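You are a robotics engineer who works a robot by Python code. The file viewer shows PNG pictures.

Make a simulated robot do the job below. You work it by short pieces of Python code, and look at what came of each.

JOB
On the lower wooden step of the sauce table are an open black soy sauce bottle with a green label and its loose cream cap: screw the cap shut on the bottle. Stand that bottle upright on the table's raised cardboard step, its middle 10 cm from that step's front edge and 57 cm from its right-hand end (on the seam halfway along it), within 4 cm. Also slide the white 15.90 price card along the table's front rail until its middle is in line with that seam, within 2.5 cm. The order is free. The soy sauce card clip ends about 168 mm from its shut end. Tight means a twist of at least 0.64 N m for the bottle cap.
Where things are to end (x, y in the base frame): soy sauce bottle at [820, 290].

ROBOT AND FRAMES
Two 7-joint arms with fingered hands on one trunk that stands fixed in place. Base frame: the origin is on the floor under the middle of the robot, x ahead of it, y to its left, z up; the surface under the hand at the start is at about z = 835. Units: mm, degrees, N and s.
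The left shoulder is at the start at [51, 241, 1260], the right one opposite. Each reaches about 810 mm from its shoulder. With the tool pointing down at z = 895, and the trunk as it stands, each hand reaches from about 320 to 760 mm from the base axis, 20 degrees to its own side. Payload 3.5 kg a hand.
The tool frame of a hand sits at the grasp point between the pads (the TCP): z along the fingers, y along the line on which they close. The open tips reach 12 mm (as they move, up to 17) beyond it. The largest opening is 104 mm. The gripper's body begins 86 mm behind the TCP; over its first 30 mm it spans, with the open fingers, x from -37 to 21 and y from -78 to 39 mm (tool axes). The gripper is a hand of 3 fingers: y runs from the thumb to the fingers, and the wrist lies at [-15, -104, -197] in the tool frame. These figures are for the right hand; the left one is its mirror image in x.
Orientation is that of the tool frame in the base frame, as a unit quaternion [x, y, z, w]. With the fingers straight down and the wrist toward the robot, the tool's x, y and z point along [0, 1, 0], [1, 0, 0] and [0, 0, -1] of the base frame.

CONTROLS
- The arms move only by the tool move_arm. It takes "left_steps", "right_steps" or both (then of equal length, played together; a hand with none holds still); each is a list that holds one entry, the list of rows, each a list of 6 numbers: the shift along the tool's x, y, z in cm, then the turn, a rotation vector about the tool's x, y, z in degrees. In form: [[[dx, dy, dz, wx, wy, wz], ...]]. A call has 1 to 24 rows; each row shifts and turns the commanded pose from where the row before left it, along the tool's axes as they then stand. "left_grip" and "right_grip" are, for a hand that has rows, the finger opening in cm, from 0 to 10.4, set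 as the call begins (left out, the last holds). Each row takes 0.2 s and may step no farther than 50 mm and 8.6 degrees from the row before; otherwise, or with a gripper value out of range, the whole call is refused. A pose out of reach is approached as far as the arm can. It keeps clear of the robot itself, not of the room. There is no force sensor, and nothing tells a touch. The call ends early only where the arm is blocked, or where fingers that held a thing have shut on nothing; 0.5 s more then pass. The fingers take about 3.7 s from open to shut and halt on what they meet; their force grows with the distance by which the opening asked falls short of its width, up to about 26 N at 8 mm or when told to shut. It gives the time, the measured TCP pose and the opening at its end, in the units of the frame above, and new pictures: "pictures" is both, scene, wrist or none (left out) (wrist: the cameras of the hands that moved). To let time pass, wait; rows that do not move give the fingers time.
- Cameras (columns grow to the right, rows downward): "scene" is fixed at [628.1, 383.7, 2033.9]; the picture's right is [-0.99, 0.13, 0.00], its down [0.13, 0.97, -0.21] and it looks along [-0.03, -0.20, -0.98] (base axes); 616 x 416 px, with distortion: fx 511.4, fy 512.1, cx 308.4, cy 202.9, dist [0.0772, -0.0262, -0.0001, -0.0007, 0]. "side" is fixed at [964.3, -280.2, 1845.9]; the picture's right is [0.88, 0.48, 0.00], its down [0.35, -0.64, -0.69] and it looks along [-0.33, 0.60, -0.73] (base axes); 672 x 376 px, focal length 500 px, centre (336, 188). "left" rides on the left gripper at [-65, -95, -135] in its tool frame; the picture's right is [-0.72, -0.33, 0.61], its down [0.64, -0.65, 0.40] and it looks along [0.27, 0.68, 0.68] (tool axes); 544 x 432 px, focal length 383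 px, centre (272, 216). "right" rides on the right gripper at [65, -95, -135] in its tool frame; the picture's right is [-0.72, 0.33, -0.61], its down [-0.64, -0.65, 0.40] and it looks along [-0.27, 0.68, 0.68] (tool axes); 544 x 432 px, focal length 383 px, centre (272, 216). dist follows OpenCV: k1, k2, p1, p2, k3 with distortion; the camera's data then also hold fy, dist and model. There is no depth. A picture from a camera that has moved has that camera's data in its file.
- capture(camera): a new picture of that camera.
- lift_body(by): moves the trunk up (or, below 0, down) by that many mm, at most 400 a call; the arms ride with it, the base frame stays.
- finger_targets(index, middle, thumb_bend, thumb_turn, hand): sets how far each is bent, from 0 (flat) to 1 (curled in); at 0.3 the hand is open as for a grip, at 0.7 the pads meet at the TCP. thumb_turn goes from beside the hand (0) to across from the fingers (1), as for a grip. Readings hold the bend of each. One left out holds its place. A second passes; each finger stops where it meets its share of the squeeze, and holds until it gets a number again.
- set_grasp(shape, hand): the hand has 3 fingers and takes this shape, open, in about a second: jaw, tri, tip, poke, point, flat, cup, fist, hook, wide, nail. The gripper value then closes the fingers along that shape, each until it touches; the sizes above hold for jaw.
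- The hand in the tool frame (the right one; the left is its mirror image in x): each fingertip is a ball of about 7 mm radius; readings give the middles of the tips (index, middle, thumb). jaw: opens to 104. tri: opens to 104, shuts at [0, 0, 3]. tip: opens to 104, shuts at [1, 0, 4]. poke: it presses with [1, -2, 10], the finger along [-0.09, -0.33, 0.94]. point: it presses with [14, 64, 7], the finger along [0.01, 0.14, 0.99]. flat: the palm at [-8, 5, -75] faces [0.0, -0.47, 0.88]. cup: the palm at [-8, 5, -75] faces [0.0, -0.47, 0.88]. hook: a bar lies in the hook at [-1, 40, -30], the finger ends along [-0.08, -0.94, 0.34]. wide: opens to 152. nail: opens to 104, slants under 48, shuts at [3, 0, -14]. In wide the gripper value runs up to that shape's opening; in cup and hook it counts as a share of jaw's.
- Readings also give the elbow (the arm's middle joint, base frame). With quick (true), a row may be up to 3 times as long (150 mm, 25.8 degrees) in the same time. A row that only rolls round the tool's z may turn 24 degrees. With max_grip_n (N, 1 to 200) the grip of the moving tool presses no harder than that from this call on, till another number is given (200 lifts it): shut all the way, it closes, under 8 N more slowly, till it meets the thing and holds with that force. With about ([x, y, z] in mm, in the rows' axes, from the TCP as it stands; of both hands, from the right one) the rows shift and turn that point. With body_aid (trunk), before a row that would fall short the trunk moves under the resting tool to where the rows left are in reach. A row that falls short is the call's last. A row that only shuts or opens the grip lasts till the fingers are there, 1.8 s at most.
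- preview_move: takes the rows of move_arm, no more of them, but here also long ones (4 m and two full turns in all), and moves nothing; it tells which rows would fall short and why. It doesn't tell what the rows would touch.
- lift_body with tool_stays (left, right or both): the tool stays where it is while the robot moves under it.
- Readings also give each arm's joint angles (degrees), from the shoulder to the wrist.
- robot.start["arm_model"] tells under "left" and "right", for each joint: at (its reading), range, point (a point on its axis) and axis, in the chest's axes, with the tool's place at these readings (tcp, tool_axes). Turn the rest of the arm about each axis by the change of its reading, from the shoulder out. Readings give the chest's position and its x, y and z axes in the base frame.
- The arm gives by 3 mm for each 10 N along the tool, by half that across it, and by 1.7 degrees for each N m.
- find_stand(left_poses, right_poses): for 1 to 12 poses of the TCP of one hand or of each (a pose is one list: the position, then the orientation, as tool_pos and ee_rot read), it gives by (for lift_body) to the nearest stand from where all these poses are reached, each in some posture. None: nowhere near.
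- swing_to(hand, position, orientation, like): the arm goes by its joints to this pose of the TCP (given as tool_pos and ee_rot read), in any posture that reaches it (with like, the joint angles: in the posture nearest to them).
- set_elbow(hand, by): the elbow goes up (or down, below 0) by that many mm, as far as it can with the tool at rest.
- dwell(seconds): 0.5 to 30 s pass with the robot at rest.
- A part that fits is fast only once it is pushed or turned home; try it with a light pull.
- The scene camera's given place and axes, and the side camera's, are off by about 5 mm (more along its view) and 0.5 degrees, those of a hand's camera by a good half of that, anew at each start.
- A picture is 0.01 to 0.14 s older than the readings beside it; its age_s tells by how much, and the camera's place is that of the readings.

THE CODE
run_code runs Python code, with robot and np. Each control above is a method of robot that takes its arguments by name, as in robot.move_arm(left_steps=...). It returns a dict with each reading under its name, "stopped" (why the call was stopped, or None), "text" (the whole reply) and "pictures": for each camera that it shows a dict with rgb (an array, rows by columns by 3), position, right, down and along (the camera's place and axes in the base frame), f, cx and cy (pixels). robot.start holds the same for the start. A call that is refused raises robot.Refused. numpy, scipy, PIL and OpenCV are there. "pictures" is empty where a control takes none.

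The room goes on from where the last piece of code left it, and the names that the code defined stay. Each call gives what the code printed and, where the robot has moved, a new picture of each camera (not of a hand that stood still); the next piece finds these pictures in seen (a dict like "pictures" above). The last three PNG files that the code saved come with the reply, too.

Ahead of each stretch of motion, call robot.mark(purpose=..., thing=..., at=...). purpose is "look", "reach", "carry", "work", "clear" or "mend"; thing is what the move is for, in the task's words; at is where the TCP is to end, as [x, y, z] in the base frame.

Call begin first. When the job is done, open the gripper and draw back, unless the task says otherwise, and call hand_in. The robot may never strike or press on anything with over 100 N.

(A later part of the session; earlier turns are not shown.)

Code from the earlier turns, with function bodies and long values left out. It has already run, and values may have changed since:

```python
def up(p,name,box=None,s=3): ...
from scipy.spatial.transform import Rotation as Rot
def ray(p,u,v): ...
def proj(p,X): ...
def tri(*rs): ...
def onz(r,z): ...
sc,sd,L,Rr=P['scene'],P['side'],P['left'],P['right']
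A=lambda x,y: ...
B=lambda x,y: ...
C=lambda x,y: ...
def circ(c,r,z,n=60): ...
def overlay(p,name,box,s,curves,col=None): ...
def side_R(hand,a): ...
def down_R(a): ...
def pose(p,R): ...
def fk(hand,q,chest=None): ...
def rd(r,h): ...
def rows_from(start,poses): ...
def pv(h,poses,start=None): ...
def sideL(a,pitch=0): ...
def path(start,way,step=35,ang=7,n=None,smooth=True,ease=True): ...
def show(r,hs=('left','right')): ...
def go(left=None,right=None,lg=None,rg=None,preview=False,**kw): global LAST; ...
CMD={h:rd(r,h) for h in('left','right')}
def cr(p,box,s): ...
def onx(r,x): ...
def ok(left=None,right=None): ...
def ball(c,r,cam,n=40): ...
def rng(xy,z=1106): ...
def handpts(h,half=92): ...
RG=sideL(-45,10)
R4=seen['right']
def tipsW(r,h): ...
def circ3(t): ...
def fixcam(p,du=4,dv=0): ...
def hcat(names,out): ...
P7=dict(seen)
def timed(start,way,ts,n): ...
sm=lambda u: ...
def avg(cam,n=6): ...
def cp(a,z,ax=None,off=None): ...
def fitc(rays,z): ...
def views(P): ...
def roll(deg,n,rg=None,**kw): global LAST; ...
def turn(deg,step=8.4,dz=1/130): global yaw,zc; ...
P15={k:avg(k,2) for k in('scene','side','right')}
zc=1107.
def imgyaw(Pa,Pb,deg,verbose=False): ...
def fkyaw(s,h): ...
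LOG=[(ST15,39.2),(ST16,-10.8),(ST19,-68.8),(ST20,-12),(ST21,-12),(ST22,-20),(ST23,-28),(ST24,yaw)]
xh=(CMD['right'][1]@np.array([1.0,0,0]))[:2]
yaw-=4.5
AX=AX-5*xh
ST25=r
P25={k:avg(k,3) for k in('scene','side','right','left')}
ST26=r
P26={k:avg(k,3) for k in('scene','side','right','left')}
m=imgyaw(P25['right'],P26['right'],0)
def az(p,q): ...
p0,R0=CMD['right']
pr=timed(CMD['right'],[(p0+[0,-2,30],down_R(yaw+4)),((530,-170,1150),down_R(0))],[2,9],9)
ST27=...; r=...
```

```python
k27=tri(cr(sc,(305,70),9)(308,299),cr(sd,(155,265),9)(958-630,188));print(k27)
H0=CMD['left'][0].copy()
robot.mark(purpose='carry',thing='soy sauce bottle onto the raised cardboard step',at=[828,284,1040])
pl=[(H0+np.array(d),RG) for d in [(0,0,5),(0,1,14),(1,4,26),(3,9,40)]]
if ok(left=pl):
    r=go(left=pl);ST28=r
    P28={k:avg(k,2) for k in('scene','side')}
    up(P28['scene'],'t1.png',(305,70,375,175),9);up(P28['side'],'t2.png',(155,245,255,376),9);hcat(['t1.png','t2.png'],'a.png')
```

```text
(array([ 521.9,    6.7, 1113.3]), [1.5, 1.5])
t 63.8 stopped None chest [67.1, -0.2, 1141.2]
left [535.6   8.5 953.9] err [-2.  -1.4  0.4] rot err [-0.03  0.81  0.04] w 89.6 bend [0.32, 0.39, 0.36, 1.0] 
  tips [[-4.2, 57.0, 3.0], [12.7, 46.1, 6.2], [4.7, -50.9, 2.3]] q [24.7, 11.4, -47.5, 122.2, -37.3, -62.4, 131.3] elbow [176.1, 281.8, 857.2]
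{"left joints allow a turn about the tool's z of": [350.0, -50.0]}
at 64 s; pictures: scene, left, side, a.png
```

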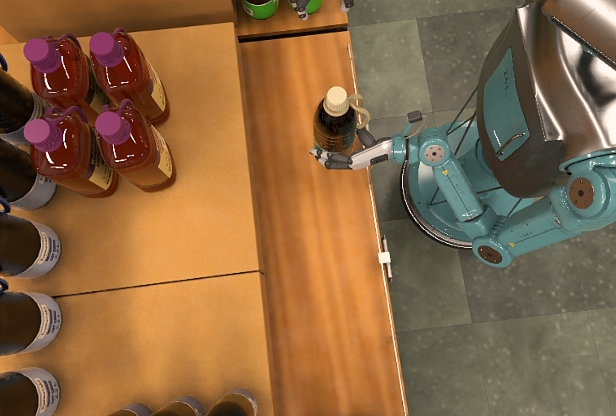

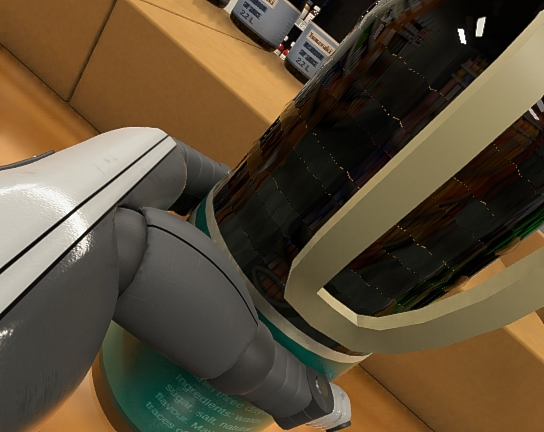

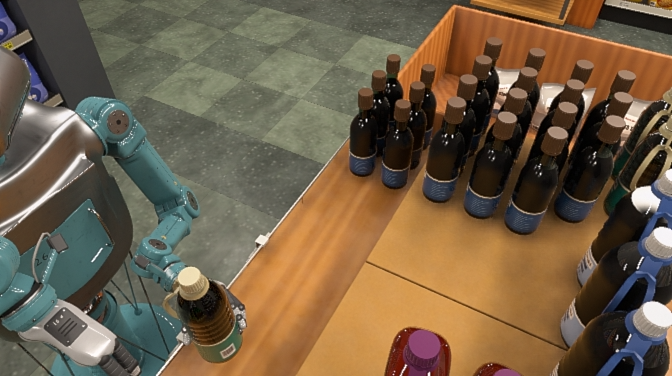

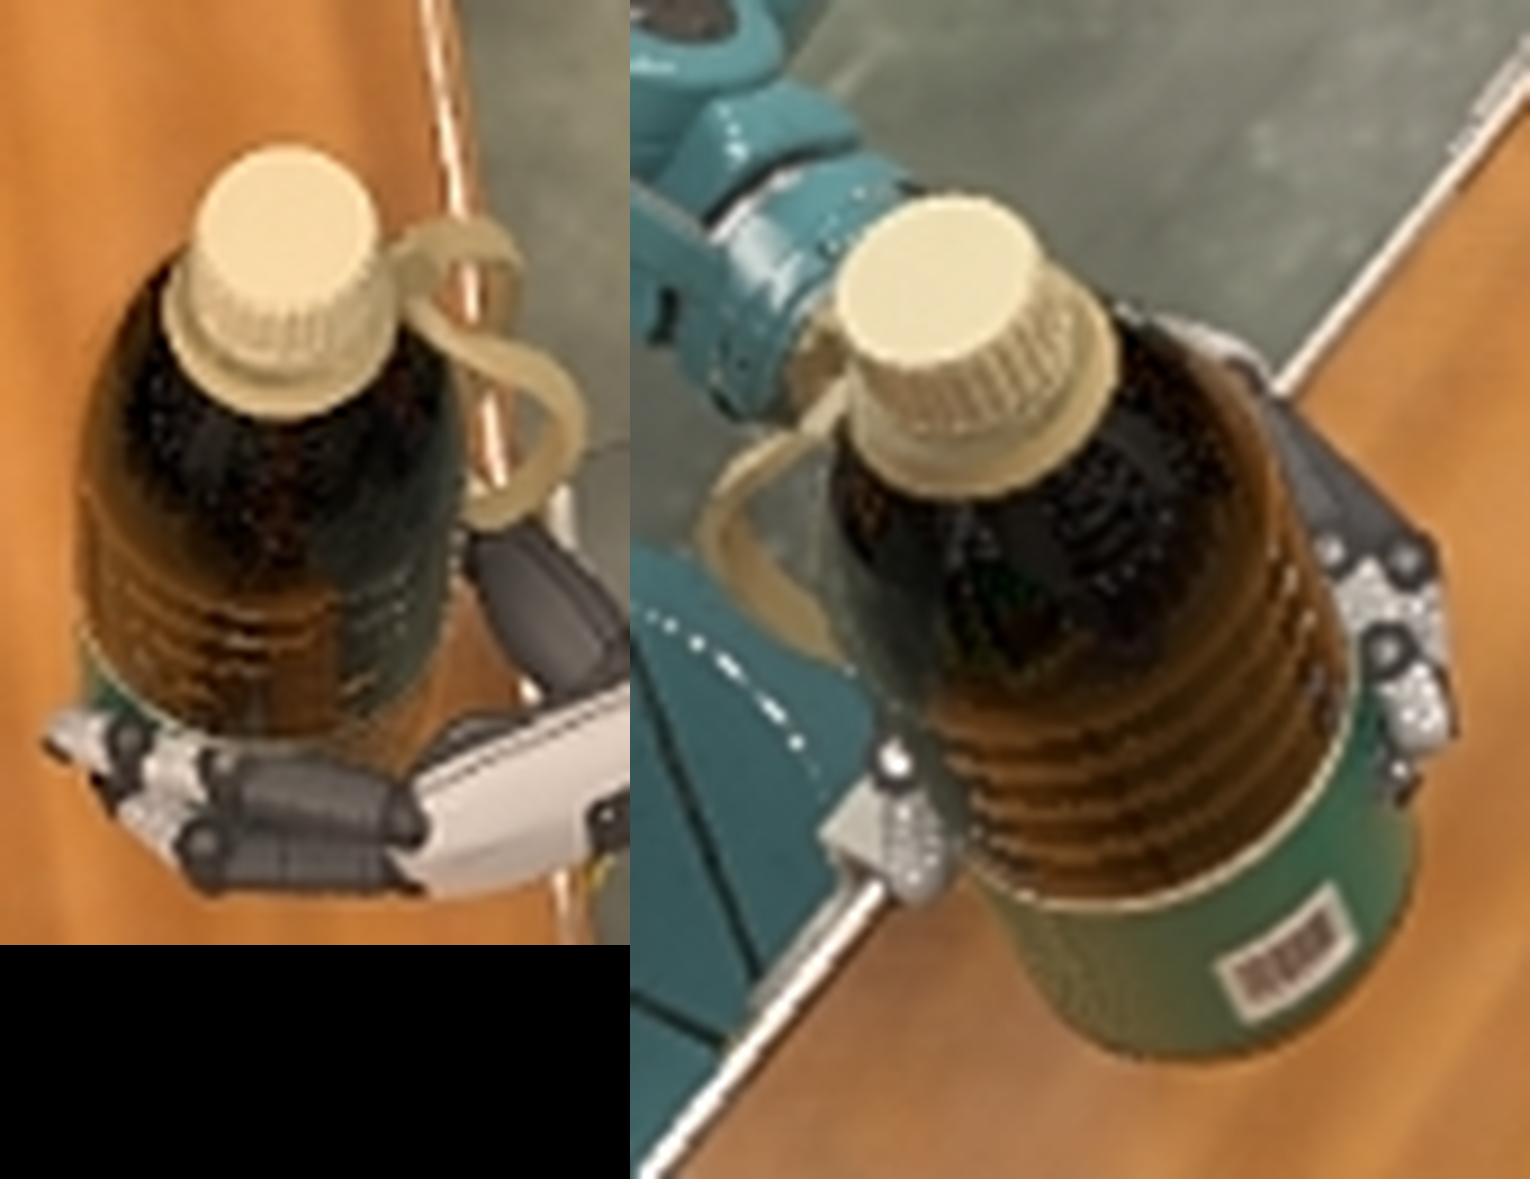

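```python
k28=tri(cr(sc,(305,70),9)(287,229),cr(sd,(155,245),9)(938-630,281));print(k28)
d=k28[0]-k27[0]-(rd(ST28,'left')[0]-rd(ST27,'left')[0]);lean=np.degrees(np.hypot(*d[:2])/198);print(d,lean)
Rz=Rot.from_euler('z',8,degrees=True).as_matrix();RF=Rz@RG
T=np.r_[820,290,0]+Rz@np.r_[H0[:2]-k27[0][:2],0];print(T)
pl=timed(CMD['left'],[((540,15,963),RG),((570,95,1045),RG),((655,200,1076),Rot.from_euler('z',3,degrees=True).as_matrix()@RG),(T+[-35,-10,1072],RF),(T+[-3,0,1062],RF),(T+[0,0,1056],RF)],[1,6,11,16,18,19],19)
for p,R in pl:print(p.round(0))
if lean<5 and ok(left=pl):
    r=go(left=pl);ST29=r
    P29={k:avg(k,2) for k in('scene','side')}
```

```text
(array([ 528. ,    5.5, 1148.7]), [1.3, 1.3])
[  1.6 -10.   -3.3] 2.9305318664247144
[833.39106471 286.01832489   0.        ]
[540.  15. 963.]
[544.  25. 977.]
[549.  39. 996.]
[ 555.   57. 1015.]
[ 562.   76. 1033.]
[ 570.   95. 1045.]
[ 581.  115. 1054.]
[ 596.  137. 1062.]
[ 614.  159. 1069.]
[ 634.  181. 1074.]
[ 655.  200. 1076.]
[ 680.  218. 1076.]
[ 711.  236. 1075.]
[ 744.  253. 1075.]
[ 774.  266. 1073.]
[ 798.  276. 1072.]
[ 818.  283. 1068.]
[ 830.  286. 1062.]
[ 833.  286. 1056.]
t 68.8 stopped None chest [66.9, 1.2, 1141.9]
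left [ 832.8  285.8 1053.9] err [-0.6 -0.2 -2.1] rot err [ 0.07  0.51 -0.08] w 89.1 bend [0.33, 0.39, 0.36, 0.99] 
  tips [[-4.2, 54.6, 4.3], [14.5, 46.2, 5.5], [2.0, -50.8, 3.0]] q [69.2, 23.5, -28.0, 58.2, 16.8, -27.9, 104.1] elbow [339.8, 346.1, 1012.5]
{"left joints allow a turn about the tool's z of": [50.0, -60.0]}
at 69 s; pictures: scene, left, side
```

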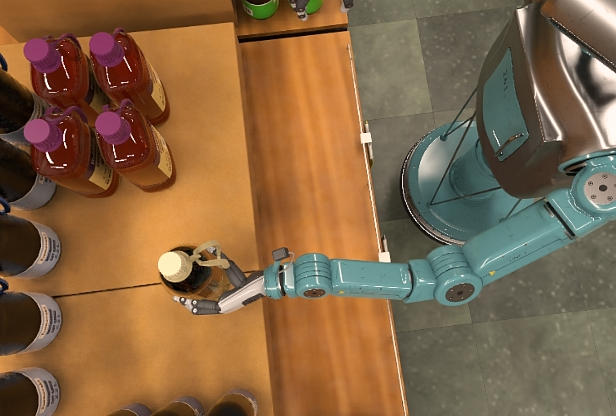

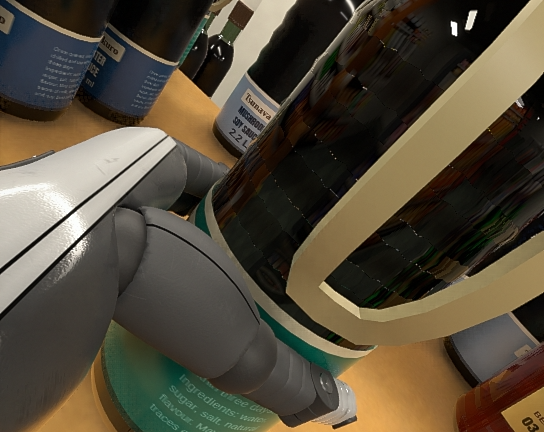

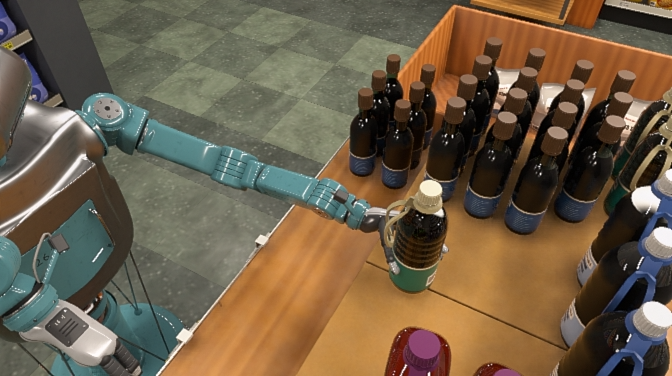

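```python
pl=[(T+[-2,0,z],RF) for z in (1051,1046,1042,1039)]
if ok(left=pl):
    r=go(left=pl);ST30=r
    P30={k:avg(k,2) for k in('scene','side','left')}
    up(P30['scene'],'t1.png',(150,230,250,325),8);up(P30['side'],'t2.png',(365,170,465,305),8);hcat(['t1.png','t2.png'],'a.png')
    up(P26['left'],'t1.png',None,1.4);up(P30['left'],'t2.png',None,1.4);hcat(['t1.png','t2.png'],'b.png')
```

```text
t 70.0 stopped None chest [66.5, 0.9, 1141.2]
left [ 830.5  286.3 1044.7] err [-0.9  0.3  5.7] rot err [ 0.1  -0.09 -0.37] w 89.5 bend [0.33, 0.39, 0.36, 0.97] 
  tips [[-5.1, 56.3, 4.1], [11.9, 46.3, 6.1], [-1.5, -50.9, 3.1]] q [67.9, 23.4, -27.5, 58.0, 16.1, -26.0, 104.0] elbow [337.5, 347.1, 1006.6]
{"left joints allow a turn about the tool's z of": [50.0, -70.0]}
at 70 s; pictures: scene, left, side, a.png, b.png
```

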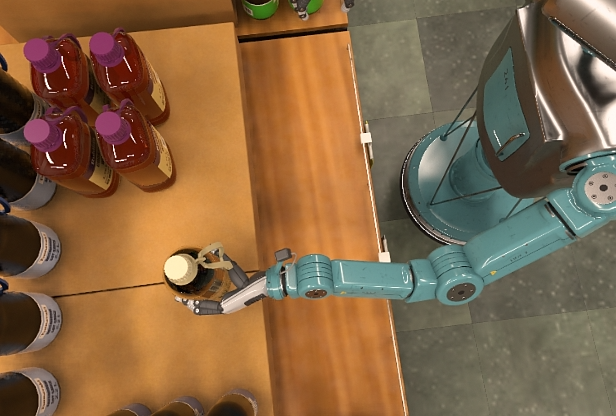

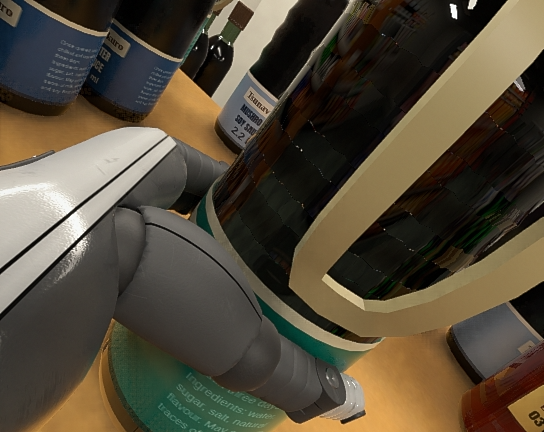

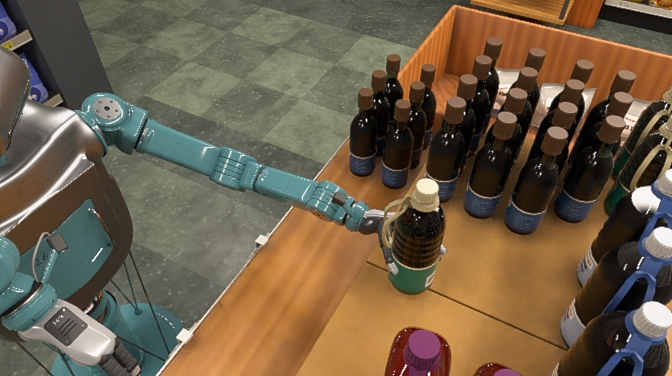

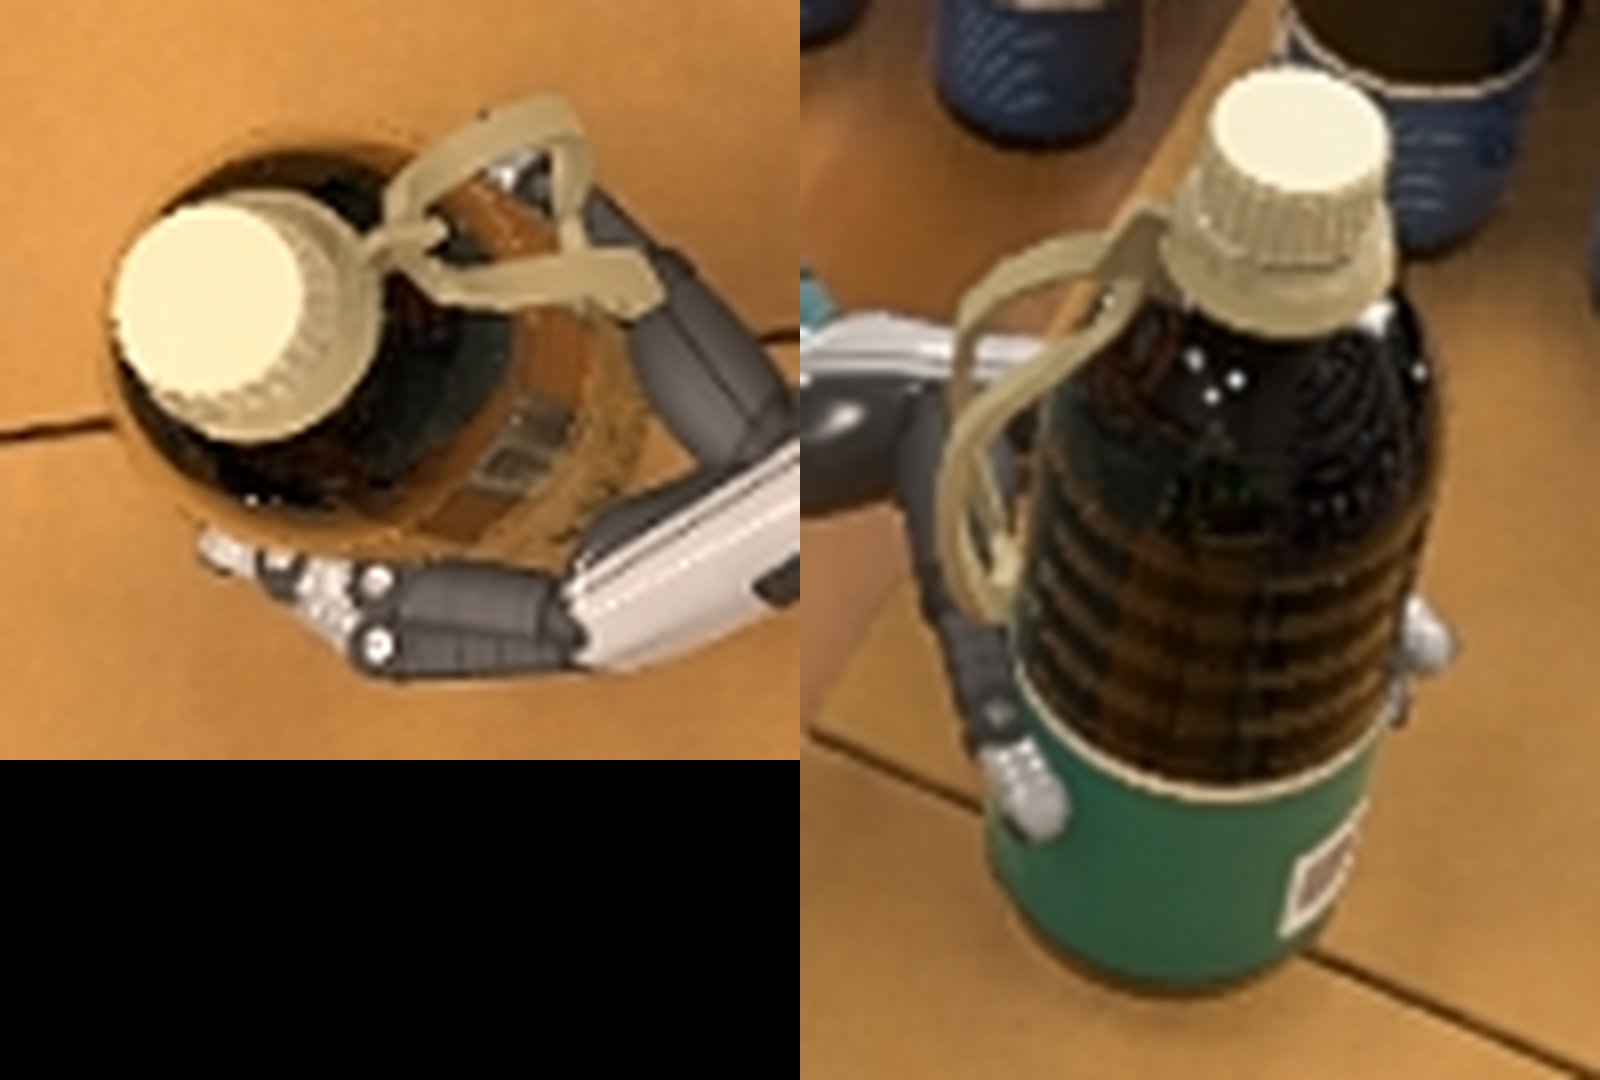

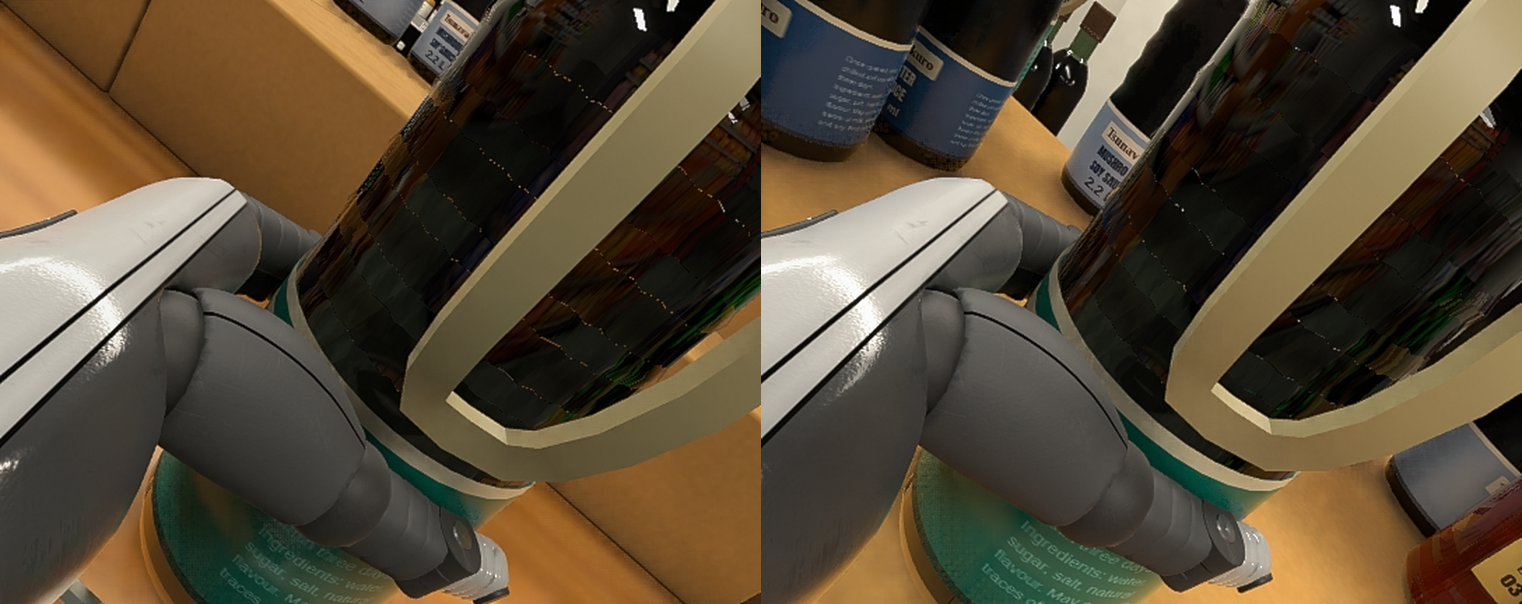

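```python
print(tri(cr(sc,(150,230),8)(210,298),cr(sd,(365,170),8)(1298-800,130)))
robot.mark(purpose='clear',thing='soy sauce bottle',at=[640,400,1090])
Pz=T+[-2,0,1043]
r=go(left=[(Pz,RF)]*5,lg=12.8)
if r['left_gripper_width']>118:
    pl=timed(CMD['left'],[(Pz-10*RF[:,2]-[0,0,1],RF),(Pz-100*RF[:,2]-[0,0,3],RF),((650,396,1087),RF),((640,400,1090),RF)],[1,4,8,9],9)
    if ok(left=pl):
        r=go(left=pl);ST31=r
P31={k:avg(k,3) for k in('scene','side','left')}
up(P31['scene'],'a.png',None,2.5);up(P31['side'],'b.png',None,2.5)
```

```text
(array([ 819.7,  292.4, 1247.5]), [0.1, 0.1])
t 72.2 stopped None chest [66.6, 0.6, 1141.0]
left [ 830.5  286.5 1038.3] err [-0.9  0.5 -4.7] rot err [ 0.34  0.58 -0.17] w 128.8 bend [0.23, 0.23, 0.0, 1.0] 
  tips [[-6.2, 71.2, -4.4], [10.7, 71.6, -2.8], [0.2, -71.0, -4.9]] q [67.8, 23.1, -27.5, 57.4, 16.1, -26.2, 103.9] elbow [337.0, 345.1, 1004.5]
{"left joints allow a turn about the tool's z of": [50.0, -60.0]}
t 74.5 stopped None chest [67.1, -0.5, 1141.8]
left [ 642.9  401.7 1087.4] err [ 2.9  1.7 -2.6] rot err [ 0.32  0.51 -0.2 ] w 128.8 bend [0.23, 0.23, 0.0, 1.0] 
  tips [[-6.2, 71.2, -4.4], [10.7, 71.6, -2.8], [0.2, -71.0, -4.9]] q [32.7, 61.6, -7.8, 107.4, 32.6, -37.1, 116.9] elbow [166.0, 503.0, 1010.8]
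{"left joints allow a turn about the tool's z of": [150.0, -140.0]}
at 75 s; pictures: scene, left, side, a.png, b.png
```

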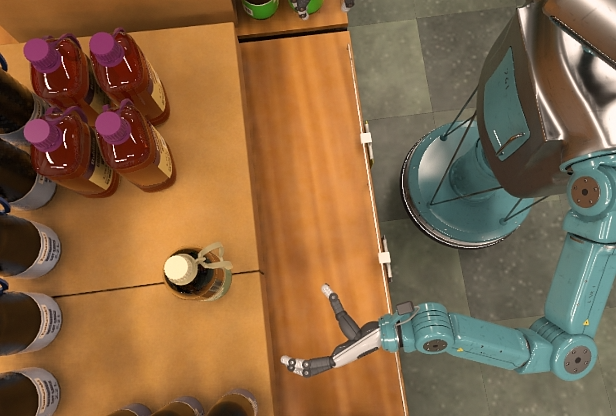

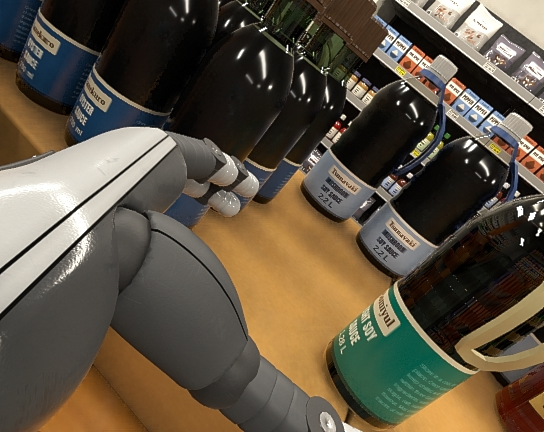

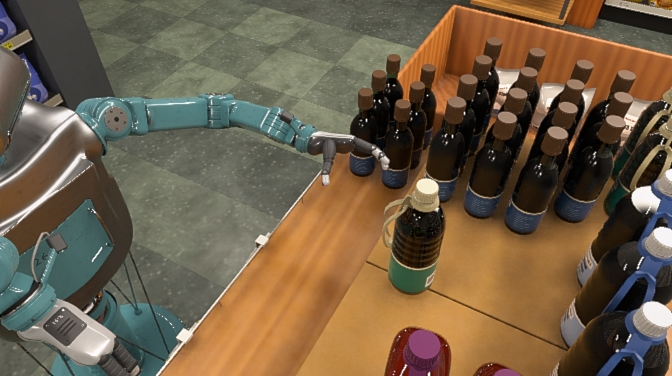

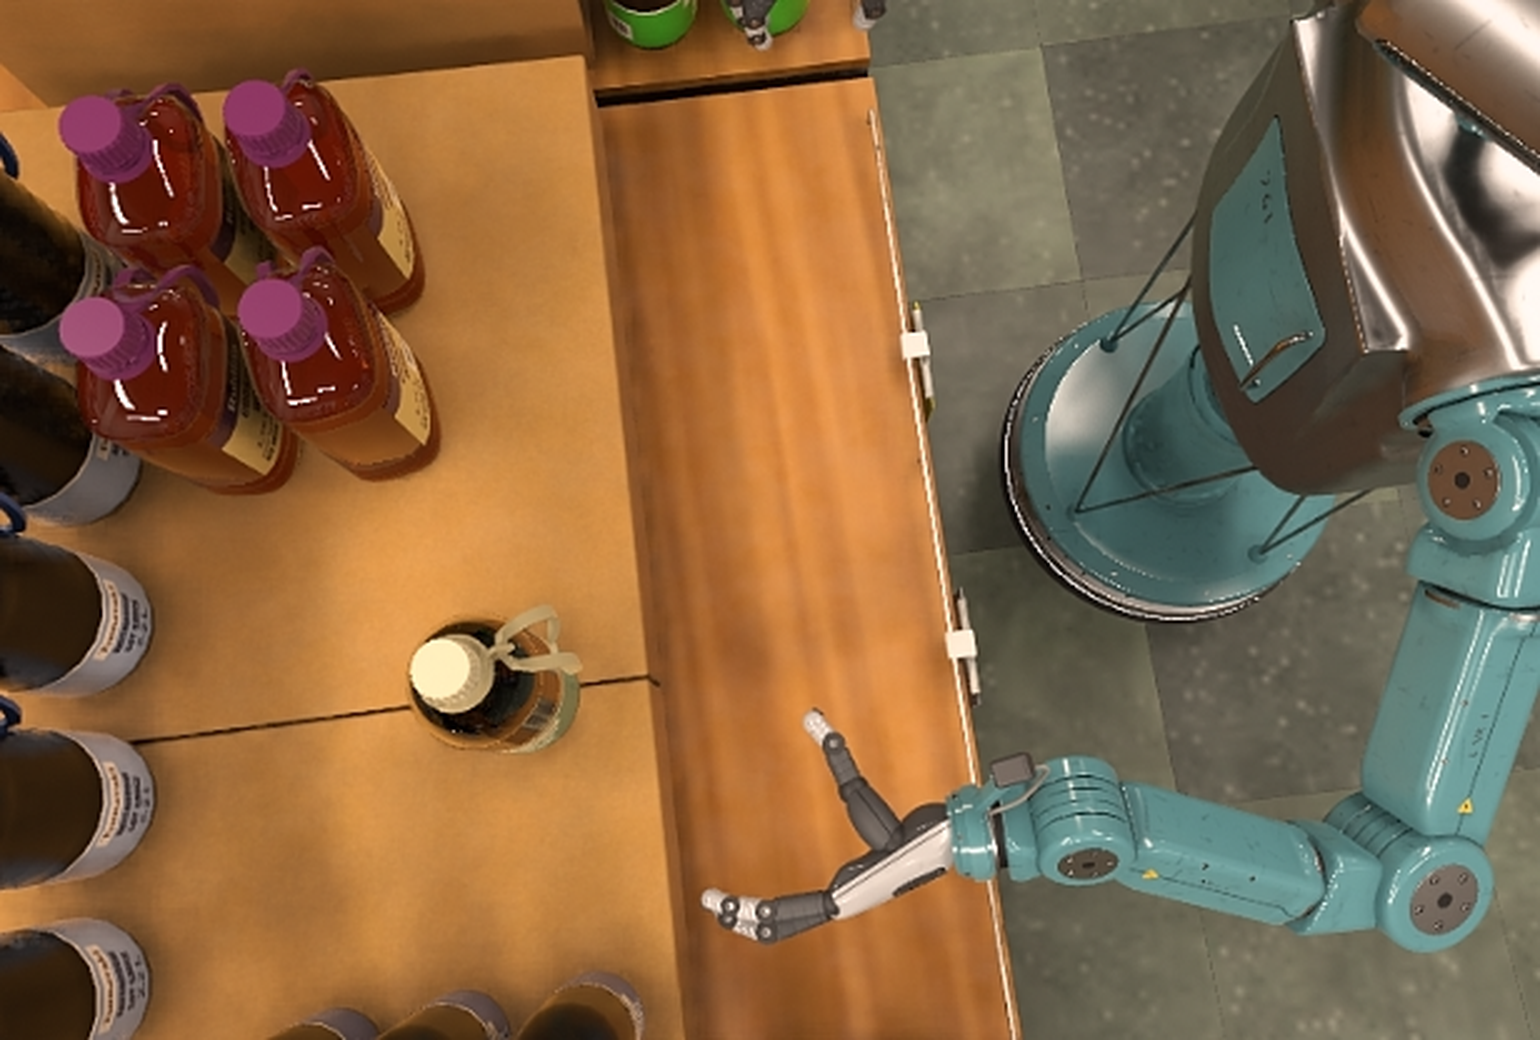

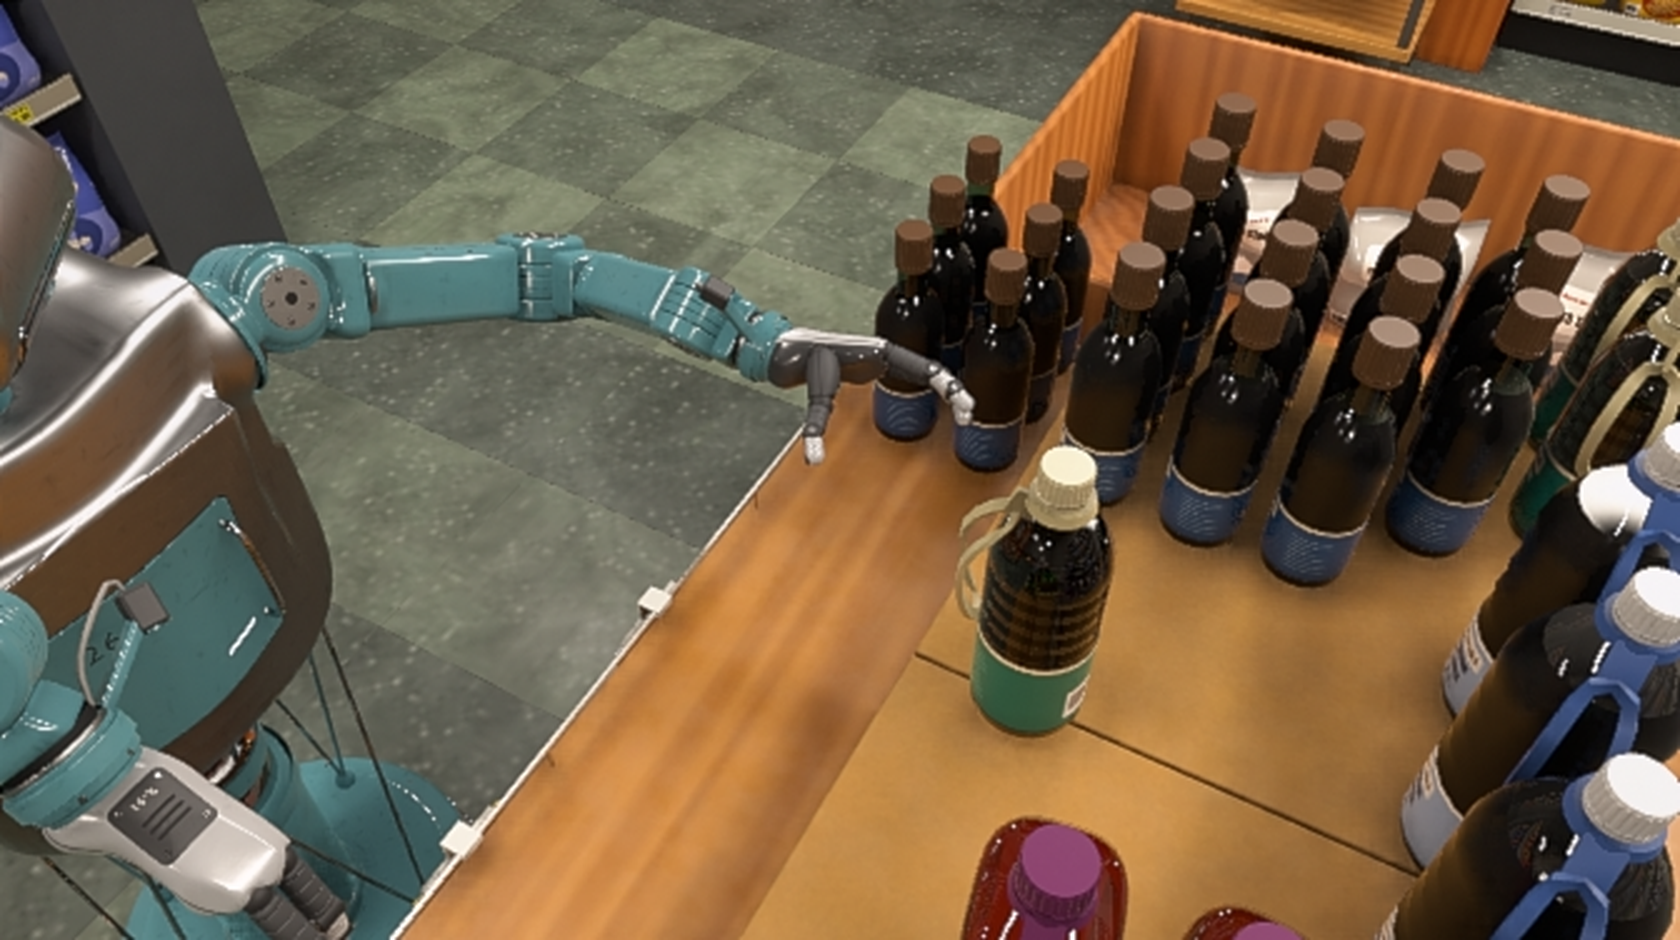

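```python
a=cr(sc,(0,0),2.5);b=cr(sd,(0,0),2.5)
print('bottle',tri(a(440,668),b(1068,466)))
print('white card clip',tri(a(961,644),b(655,600)))
print('yellow card clip',tri(a(915,345),b(461,838)))
print('seam front',tri(a(649,678),b(917,655)),'step right end',onz(a(583,57),966))
```

```text
bottle (array([ 819.9,  292.2, 1247.5]), [0.3, 0.3])
white card clip (array([442.7, 287.9, 870.2]), [0.3, 0.3])
yellow card clip (array([441.9,   1.5, 869.2]), [1.0, 1.0])
seam front (array([720.6, 291.1, 965. ]), [1.7, 1.7]) step right end [ 716.2 -277.   966. ]
at 75 s; pictures: none, as the robot has not moved
```

Request:
hand_in()

```text
Handed in.
```

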